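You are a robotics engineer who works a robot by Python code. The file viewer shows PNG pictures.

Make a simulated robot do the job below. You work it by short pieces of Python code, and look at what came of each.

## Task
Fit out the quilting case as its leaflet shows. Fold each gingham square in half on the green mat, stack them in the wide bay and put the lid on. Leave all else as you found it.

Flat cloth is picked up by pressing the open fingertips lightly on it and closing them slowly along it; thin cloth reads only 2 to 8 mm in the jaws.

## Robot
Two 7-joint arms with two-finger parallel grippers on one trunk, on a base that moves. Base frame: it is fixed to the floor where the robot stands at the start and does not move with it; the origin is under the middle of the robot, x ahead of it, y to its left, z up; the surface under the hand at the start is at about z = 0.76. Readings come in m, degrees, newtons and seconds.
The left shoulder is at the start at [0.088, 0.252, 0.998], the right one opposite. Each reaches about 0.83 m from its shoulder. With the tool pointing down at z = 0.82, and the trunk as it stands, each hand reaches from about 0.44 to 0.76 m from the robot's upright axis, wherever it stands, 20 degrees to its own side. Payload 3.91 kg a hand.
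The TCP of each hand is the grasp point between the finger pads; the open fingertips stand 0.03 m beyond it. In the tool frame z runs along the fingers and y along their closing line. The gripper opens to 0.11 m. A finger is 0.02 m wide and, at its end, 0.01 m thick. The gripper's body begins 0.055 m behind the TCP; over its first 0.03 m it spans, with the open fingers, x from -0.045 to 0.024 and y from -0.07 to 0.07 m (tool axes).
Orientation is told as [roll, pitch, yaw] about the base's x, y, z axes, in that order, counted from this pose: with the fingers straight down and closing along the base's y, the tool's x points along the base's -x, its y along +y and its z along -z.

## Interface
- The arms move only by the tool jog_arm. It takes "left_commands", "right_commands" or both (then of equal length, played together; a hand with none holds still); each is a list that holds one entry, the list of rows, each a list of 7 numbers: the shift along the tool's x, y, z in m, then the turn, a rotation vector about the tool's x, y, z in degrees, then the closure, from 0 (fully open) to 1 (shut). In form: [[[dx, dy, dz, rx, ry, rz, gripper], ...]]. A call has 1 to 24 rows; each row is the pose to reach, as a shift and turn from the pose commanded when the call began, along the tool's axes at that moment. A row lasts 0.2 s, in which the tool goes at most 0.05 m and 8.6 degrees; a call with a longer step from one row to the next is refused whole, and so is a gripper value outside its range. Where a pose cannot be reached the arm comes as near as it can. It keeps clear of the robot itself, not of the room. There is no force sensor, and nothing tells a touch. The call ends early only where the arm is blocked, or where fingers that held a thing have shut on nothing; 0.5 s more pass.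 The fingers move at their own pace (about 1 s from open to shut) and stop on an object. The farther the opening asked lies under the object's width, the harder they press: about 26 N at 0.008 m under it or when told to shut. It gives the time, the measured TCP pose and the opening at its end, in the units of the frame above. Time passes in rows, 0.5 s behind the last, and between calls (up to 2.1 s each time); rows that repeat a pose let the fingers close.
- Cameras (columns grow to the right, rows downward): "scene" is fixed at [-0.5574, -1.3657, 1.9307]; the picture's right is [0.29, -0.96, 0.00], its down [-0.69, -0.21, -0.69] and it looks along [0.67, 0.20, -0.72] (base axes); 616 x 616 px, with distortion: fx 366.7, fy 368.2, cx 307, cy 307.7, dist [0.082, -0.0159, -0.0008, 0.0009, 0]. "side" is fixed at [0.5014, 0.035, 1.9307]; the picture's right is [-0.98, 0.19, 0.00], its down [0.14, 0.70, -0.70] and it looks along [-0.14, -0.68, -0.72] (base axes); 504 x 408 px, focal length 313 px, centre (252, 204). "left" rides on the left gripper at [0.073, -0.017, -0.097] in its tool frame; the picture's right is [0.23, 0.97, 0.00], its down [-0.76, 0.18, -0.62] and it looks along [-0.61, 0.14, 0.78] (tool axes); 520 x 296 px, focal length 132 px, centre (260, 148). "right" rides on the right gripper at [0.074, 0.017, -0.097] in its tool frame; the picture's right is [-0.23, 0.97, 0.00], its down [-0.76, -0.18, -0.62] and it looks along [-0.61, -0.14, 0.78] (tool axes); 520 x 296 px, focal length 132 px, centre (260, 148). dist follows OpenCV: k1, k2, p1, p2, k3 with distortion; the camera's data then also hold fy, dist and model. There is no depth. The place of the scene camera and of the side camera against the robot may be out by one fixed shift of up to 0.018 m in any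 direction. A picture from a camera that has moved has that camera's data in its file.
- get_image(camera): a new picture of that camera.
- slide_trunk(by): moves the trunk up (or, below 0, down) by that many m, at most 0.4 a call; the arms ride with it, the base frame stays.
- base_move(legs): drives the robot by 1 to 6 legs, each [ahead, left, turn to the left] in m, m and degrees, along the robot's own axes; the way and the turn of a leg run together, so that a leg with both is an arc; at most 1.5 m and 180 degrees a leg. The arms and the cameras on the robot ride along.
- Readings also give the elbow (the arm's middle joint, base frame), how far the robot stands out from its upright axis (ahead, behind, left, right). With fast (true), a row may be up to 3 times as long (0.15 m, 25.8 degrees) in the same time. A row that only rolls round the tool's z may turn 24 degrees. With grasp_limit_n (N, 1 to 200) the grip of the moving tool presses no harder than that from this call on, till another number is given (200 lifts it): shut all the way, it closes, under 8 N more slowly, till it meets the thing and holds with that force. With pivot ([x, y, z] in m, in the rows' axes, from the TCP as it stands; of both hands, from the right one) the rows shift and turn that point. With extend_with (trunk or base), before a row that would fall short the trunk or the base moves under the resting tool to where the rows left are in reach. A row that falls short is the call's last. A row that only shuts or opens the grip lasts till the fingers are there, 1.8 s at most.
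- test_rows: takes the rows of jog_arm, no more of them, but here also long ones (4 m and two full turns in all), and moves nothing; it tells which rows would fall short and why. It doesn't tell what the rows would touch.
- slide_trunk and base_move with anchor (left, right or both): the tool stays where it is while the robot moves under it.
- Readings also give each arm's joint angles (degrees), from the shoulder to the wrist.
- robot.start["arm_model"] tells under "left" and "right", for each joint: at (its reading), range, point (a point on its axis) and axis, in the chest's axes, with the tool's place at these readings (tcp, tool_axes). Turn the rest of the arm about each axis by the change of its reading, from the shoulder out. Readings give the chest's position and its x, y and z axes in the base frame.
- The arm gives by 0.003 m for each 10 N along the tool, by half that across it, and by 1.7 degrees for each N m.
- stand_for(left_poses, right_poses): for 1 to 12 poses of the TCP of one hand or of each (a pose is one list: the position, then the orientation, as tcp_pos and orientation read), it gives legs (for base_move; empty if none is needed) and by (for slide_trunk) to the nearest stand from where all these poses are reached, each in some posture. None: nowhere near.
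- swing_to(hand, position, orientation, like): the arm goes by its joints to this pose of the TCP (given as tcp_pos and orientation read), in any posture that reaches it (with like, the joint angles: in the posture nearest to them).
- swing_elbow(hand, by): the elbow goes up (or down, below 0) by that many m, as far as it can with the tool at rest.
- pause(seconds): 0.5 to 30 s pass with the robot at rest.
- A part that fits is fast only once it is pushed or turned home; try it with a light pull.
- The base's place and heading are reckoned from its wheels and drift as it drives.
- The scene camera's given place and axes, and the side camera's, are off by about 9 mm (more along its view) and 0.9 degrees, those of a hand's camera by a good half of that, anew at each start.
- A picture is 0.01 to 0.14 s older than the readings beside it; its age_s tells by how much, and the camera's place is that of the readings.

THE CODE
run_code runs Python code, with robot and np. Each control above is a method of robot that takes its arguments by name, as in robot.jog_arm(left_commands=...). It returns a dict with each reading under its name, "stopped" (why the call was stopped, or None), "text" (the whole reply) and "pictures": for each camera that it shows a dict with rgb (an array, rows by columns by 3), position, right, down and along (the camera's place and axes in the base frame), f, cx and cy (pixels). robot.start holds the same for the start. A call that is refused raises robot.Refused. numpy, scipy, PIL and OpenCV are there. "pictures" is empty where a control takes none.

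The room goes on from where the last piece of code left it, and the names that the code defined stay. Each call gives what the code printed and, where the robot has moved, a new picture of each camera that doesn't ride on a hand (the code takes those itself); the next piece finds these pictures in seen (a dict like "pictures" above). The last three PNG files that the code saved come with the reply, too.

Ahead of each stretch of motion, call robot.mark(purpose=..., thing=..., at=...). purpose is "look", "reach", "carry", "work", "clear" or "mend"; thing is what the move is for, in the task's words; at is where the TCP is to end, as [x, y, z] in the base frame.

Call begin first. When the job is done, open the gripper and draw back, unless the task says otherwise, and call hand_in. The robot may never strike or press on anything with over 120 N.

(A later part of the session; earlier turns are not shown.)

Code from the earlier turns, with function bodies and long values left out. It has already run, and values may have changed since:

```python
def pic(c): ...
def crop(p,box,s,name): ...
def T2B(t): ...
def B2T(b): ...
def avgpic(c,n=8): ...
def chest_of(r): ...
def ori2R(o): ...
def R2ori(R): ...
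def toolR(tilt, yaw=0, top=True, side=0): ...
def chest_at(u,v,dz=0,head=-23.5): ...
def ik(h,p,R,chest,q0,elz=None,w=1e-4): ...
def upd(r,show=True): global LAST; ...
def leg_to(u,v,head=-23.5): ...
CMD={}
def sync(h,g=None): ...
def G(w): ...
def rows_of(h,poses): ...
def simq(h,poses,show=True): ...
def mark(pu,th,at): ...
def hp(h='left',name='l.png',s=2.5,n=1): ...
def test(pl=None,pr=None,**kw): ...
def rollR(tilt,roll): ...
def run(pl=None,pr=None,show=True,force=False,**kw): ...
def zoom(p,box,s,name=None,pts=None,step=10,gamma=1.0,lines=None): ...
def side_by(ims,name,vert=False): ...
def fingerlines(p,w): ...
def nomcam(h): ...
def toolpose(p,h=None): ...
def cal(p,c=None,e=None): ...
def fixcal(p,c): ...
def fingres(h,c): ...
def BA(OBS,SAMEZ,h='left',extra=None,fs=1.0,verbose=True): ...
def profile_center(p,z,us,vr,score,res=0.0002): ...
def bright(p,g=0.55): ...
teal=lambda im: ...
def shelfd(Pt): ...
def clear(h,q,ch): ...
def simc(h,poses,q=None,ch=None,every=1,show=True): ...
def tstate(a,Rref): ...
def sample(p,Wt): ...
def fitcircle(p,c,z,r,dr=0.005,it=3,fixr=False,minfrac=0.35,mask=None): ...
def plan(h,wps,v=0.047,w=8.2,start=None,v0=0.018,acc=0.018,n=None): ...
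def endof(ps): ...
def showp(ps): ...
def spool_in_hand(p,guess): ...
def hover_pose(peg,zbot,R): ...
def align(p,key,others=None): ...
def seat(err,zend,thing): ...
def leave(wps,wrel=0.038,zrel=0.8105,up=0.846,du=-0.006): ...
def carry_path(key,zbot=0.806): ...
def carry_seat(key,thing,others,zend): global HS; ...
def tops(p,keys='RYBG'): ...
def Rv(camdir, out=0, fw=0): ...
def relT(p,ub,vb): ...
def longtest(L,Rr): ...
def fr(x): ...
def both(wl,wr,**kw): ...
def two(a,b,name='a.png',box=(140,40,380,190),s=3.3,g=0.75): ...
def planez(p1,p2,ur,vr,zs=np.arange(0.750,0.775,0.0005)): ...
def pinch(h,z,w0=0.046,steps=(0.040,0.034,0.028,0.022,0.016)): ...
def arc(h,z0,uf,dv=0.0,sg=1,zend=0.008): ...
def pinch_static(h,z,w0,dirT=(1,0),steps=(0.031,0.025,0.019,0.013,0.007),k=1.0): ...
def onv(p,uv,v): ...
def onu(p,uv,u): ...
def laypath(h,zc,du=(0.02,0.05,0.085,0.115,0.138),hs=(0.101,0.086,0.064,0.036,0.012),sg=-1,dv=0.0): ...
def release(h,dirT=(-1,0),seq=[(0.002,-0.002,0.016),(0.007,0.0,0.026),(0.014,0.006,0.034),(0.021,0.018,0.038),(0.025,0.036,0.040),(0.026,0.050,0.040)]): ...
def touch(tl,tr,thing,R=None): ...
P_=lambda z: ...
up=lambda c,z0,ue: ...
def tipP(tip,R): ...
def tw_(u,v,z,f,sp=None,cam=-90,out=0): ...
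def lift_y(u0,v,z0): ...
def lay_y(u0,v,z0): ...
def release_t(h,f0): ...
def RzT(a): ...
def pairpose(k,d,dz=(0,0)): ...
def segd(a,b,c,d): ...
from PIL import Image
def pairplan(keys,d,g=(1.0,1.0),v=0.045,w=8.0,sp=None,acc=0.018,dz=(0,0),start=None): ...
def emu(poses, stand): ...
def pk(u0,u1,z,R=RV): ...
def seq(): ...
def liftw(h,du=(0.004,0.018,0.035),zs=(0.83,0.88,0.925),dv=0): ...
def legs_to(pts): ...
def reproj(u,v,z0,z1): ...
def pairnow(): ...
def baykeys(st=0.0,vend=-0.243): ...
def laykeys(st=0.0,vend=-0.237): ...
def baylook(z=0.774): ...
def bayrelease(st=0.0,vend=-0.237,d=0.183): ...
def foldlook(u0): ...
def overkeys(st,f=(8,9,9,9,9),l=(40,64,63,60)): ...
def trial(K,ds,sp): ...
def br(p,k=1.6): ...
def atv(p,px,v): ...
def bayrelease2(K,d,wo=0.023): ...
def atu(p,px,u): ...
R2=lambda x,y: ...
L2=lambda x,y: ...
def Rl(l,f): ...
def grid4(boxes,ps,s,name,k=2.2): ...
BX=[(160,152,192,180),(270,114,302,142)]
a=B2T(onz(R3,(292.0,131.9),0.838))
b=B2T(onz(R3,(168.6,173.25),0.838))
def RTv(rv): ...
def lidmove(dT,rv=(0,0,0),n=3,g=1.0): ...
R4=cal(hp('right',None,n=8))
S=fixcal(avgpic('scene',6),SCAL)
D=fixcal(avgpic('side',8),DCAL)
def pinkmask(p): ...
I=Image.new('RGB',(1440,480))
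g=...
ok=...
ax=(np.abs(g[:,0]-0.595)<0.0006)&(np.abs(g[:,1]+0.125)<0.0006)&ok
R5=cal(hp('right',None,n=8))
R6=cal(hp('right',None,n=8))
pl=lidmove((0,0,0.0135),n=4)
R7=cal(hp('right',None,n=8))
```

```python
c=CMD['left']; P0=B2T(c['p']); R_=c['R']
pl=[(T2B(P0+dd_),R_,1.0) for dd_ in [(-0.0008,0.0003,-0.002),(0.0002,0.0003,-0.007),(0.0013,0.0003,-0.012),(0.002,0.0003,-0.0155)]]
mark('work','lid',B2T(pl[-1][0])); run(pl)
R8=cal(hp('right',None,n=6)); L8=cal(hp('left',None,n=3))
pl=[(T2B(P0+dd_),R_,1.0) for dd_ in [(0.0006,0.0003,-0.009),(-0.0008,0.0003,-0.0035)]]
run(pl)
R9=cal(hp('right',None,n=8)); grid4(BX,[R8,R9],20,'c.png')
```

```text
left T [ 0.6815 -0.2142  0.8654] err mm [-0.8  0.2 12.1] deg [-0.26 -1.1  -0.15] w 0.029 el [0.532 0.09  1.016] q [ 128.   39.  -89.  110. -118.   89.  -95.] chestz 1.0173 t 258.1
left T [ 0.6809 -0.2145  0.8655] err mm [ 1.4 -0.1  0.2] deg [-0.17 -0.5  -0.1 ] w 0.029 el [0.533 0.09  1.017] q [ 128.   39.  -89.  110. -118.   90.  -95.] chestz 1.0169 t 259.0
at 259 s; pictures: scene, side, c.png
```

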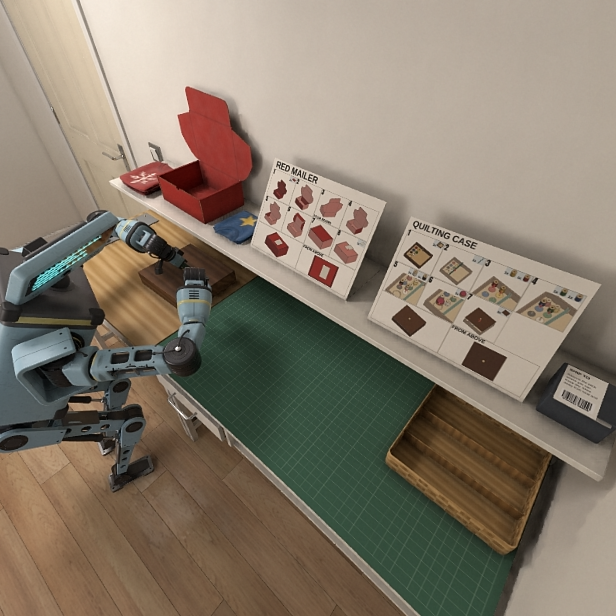

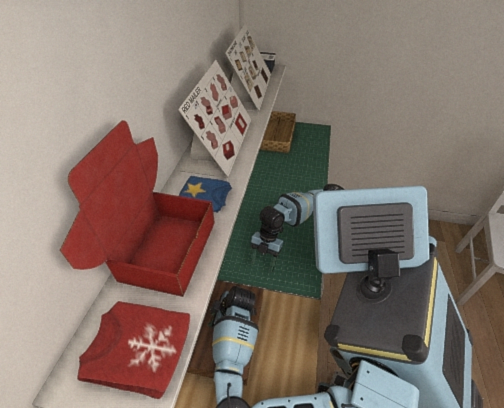

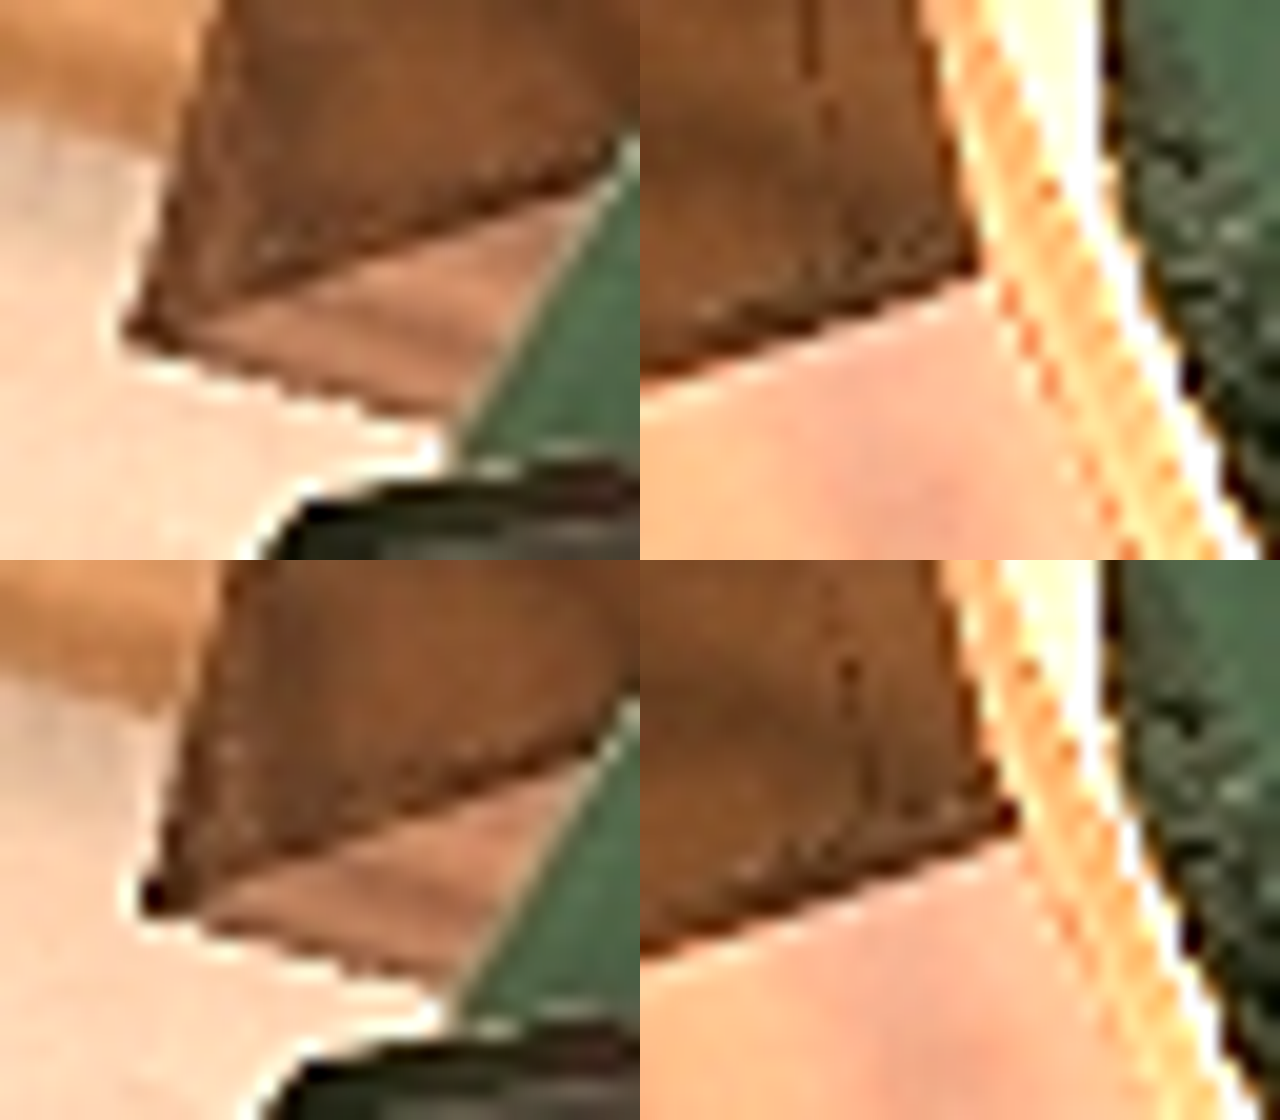

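```python
c=CMD['left']; P0=B2T(c['p']); R_=c['R']; ax_=B2T(R_[:,2])
pl0=[(T2B(P0+[0,0,0.001]),R_,G(0.045))]
st_=dict(p=pl0[-1][0],R=R_,g=G(0.045))
wl=[(P0-ax_*0.03+[0,0,0.002],R_,G(0.075)),((0.60,-0.16,0.925),R_,G(0.10)),((0.50,0.03,0.93),R_,0.0)]
p1=plan('left',wl,start=st_,v0=0.01,acc=0.012)
pr=plan('right',[((0.49,-0.50,0.925),None,0.0)],n=len(p1)+1)
pl=pl0+p1; print(len(pl),simc('left',pl,show=False)[1],simc('right',pr,show=False)[1])
mark('clear','lid',B2T(pl[-1][0])); run(pl,pr)
L9=cal(hp('left',None,n=6)); crop(br(L9,1.5),(0,0,520,296),2.5,'l.png'); R10=cal(hp('right',None,n=6)); crop(br(R10,1.5),(0,0,520,296),2.5,'r.png')
S=avgpic('scene',6); D=avgpic('side',6)
a=Image.fromarray(br(S,1.6)['rgb']).crop((125,230,250,330)).resize((875,700),Image.LANCZOS); b=Image.fromarray(br(D,1.5)['rgb']).crop((175,270,275,400)).resize((538,700),Image.LANCZOS)
I=Image.new('RGB',(1413,700)); I.paste(a,(0,0)); I.paste(b,(875,0)); I.save('c.png')
```

```text
11 0.034409963912331705 0.06424723317778938
TEST: left hand would fall short: row 8, 9, 10, 11 (row 8: joint 4 at its end (1 is at the shoulder); short by 0.04 m and 0.0 degrees; the last pose is in reach with the trunk moved by -0.1 m; with extend_with the robot looks for a place from which the rows are in reach)
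Traceback (most recent call last):
  File "code155", line 9, in <module>
    mark('clear','lid',B2T(pl[-1][0])); run(pl,pr)
                                        ~~~^^^^^^^
  File "code12", line 7, in run
    if not force: raise RuntimeError('not moved')
                  ^^^^^^^^^^^^^^^^^^^^^^^^^^^^^^^
RuntimeError: not moved
at 259 s; pictures: scene, side
```

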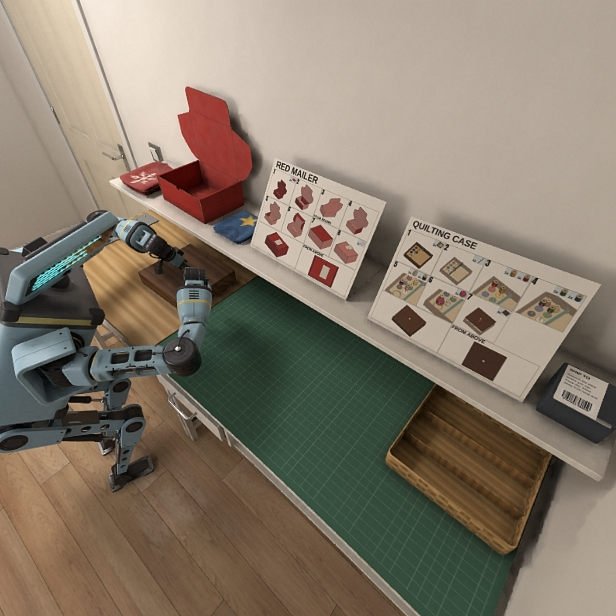

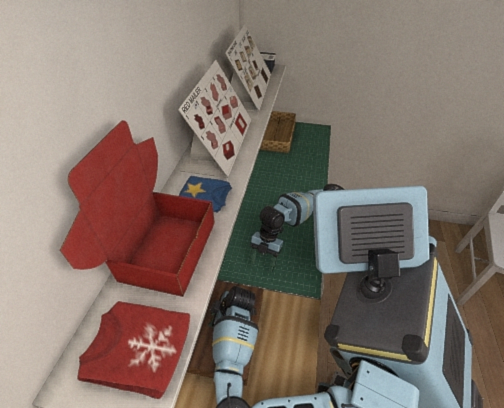

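```python
wl=[(P0-ax_*0.03+[0,0,0.002],R_,G(0.075)),((0.60,-0.16,0.922),toolR(25,0,False),G(0.10)),((0.52,0.04,0.925),toolR(12,0,False),0.0)]
p1=plan('left',wl,start=st_,v0=0.01,acc=0.012)
pr=plan('right',[((0.49,-0.50,0.925),None,0.0)],n=len(p1)+1)
pl=pl0+p1; m=simc('left',pl,show=False)[1]; print(len(pl),m); assert m>0.005
mark('clear','lid',B2T(pl[-1][0])); run(pl,pr)
L9=cal(hp('left',None,n=6)); crop(br(L9,1.5),(0,0,520,296),2.5,'l.png'); R10=cal(hp('right',None,n=6)); crop(br(R10,1.5),(0,0,520,296),2.5,'r.png')
S=avgpic('scene',6); D=avgpic('side',6)
a=Image.fromarray(br(S,1.6)['rgb']).crop((125,230,250,330)).resize((875,700),Image.LANCZOS); b=Image.fromarray(br(D,1.5)['rgb']).crop((175,270,275,400)).resize((538,700),Image.LANCZOS)
I=Image.new('RGB',(1413,700)); I.paste(a,(0,0)); I.paste(b,(875,0)); I.save('c.png')
```

```text
11 0.03432690199903516
left T [0.5221 0.0406 0.9236] err mm [ 2.1  0.6 -1.4] deg [-0.29 -0.1  -0.06] w 0.1076 el [0.332 0.295 1.018] q [ 133.   90.  -74.  137.  -84.  100. -118.] chestz 1.0175 t 261.7
right T [ 0.4908 -0.5002  0.9247] err mm [ 0.8 -0.2 -0.3] deg [ 0.12  0.07 -0.26] w 0.1096 el [ 0.264 -0.787  1.017] q [126.  47. -74. 112. 108. -83. -26.] chestz 1.0175 t 261.7
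at 262 s; pictures: scene, side, l.png, r.png, c.png
```

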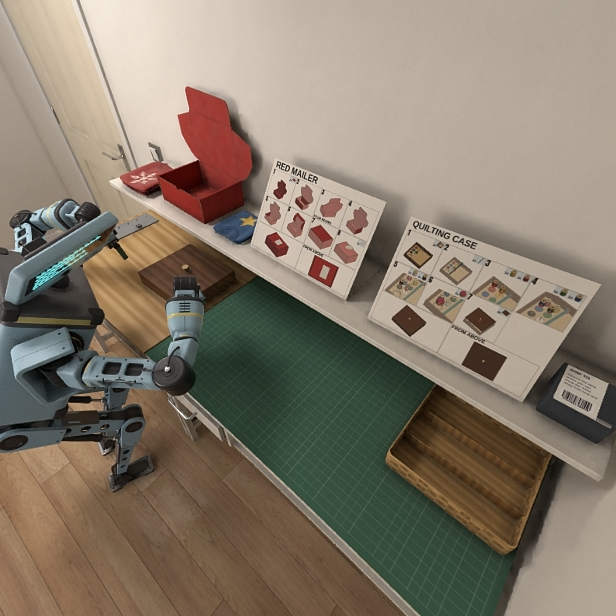

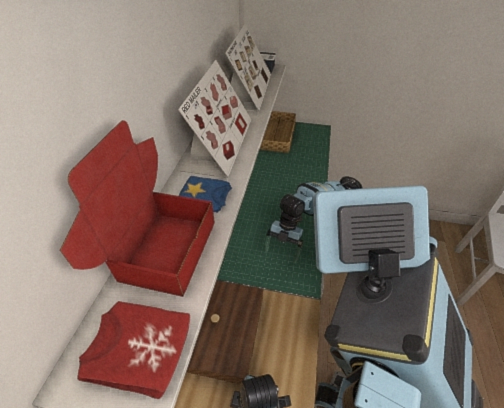

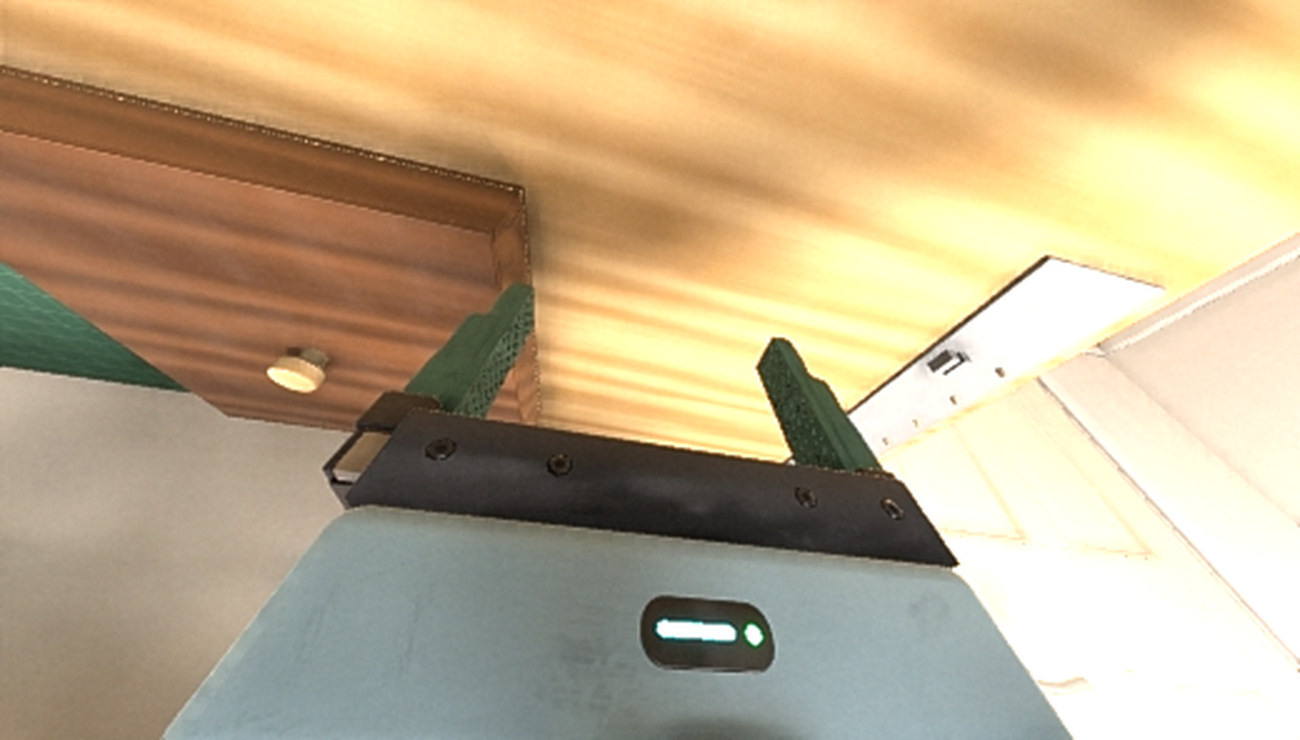

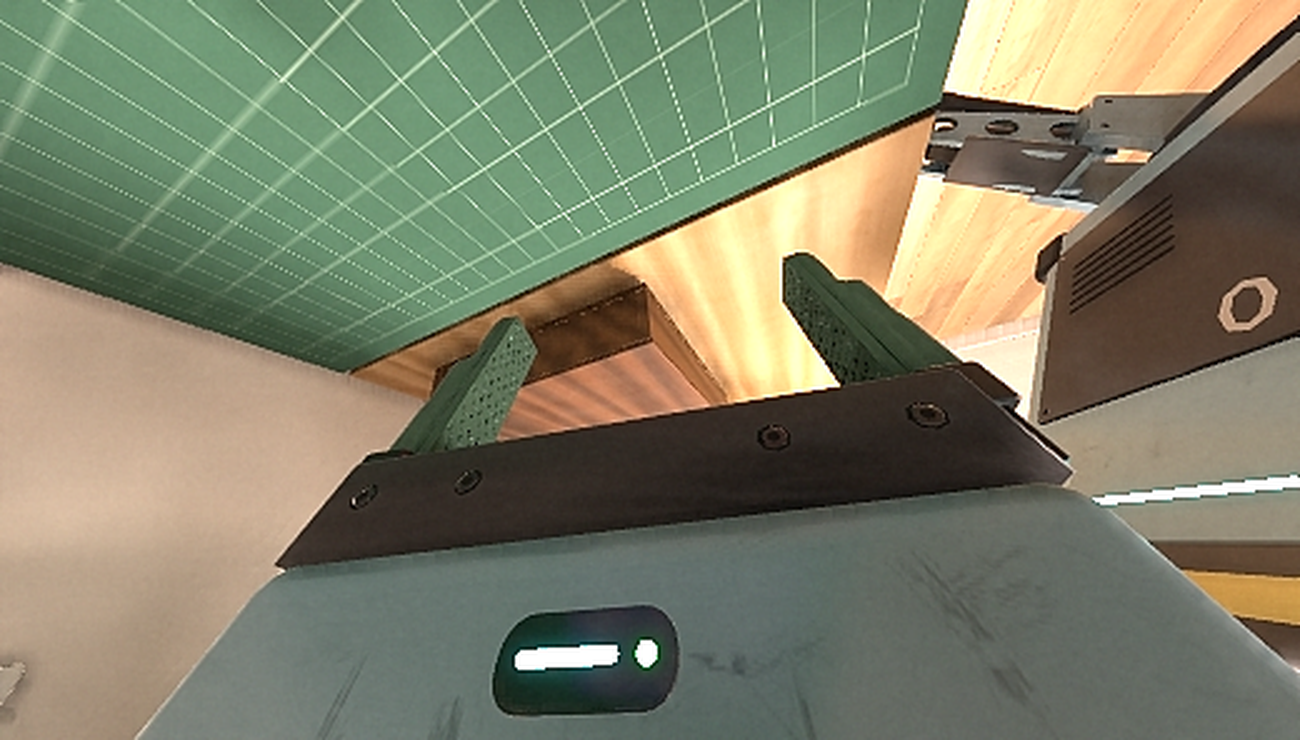

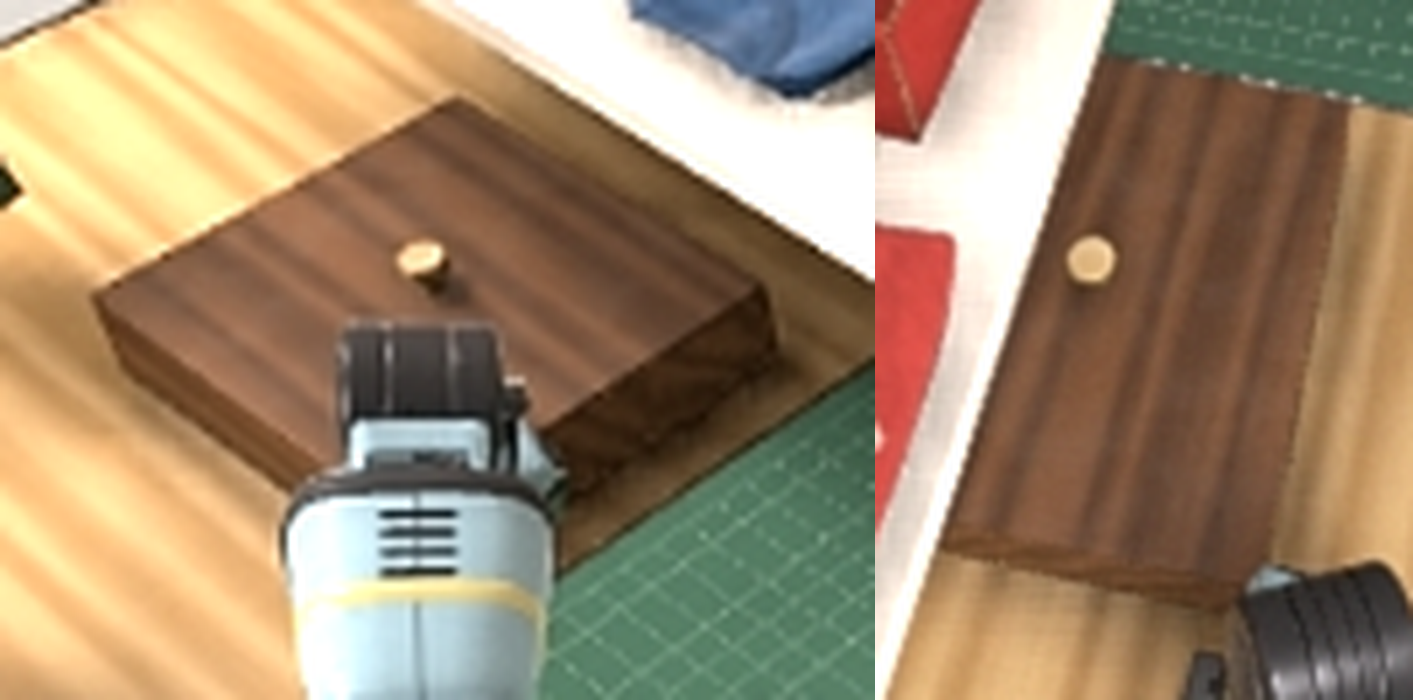

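```python
s0=robot.start['pictures']['scene']['rgb']; d0=robot.start['pictures']['side']['rgb']
I=Image.new('RGB',(1232,616)); I.paste(Image.fromarray(s0),(0,0)); I.paste(Image.fromarray(S['rgb'].astype(np.uint8)),(616,0)); I.save('s.png')
I=Image.new('RGB',(1008,408)); I.paste(Image.fromarray(d0),(0,0)); I.paste(Image.fromarray(D['rgb'].astype(np.uint8)),(504,0)); I.save('d.png')
crop(br(L9,1.7),(150,60,225,130),14,'l.png')
```

```text
at 262 s; pictures: s.png, d.png, l.png
```

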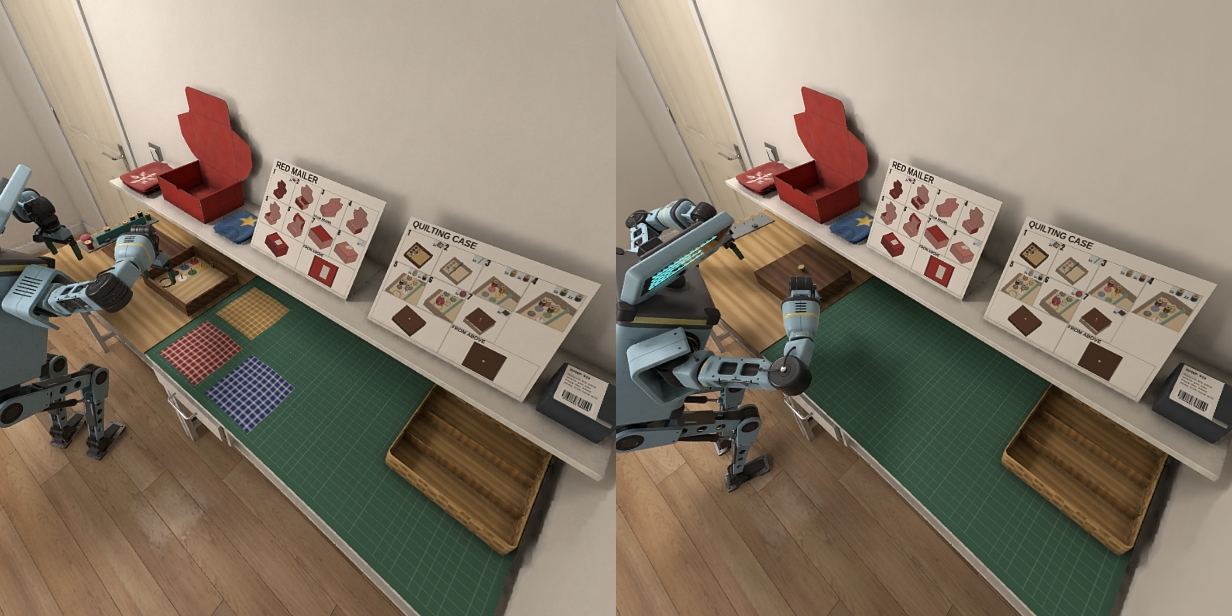

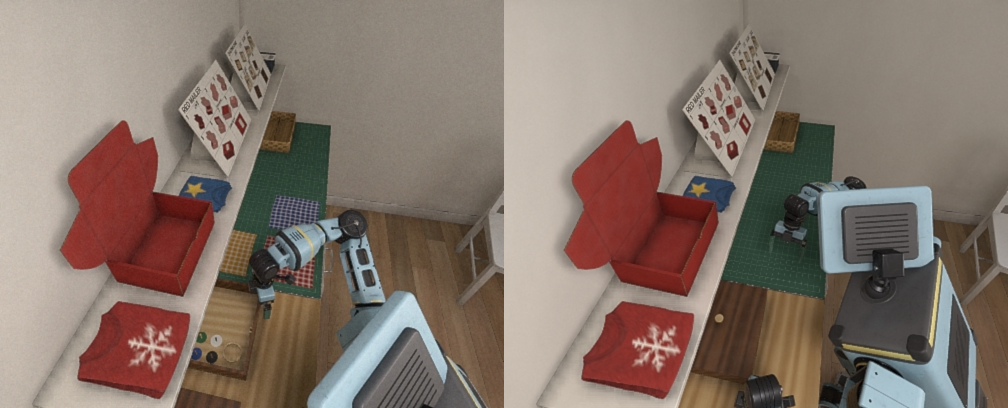

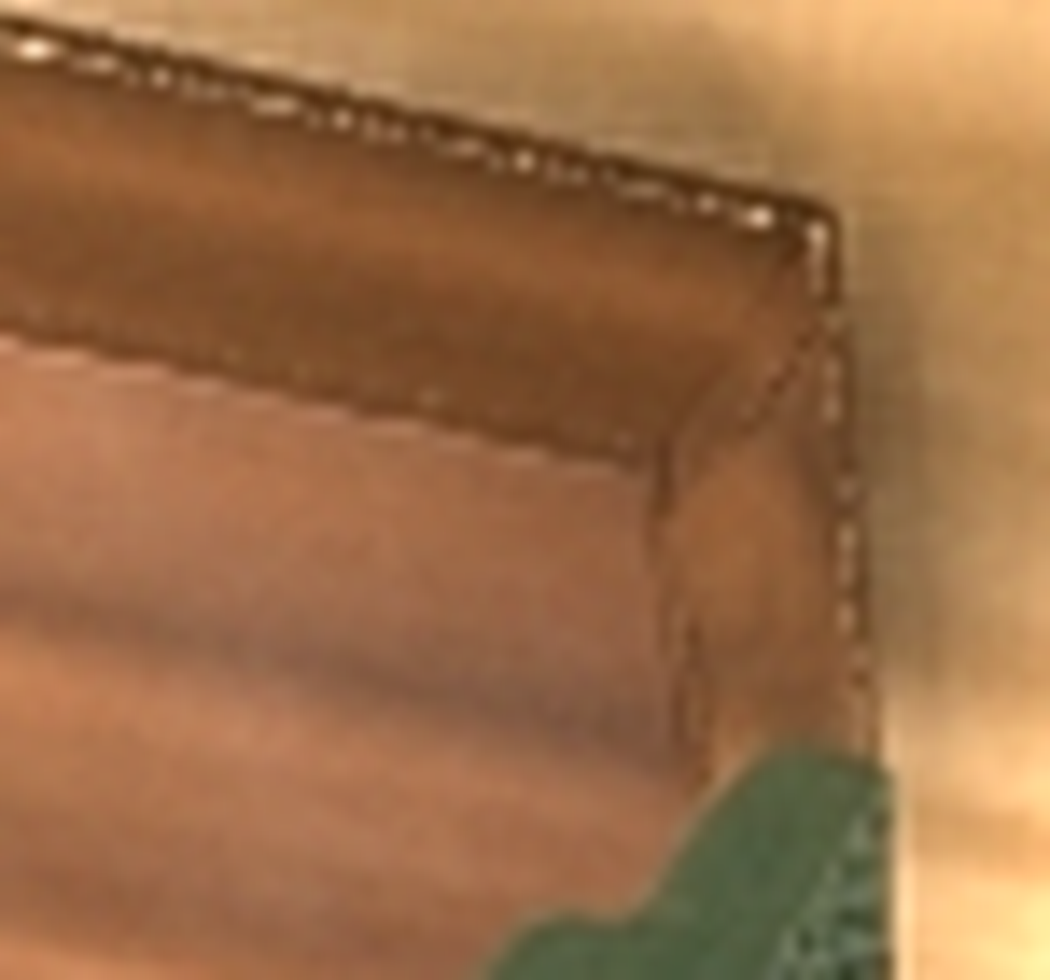

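Request:
hand_in()

```text
Handed in.
```

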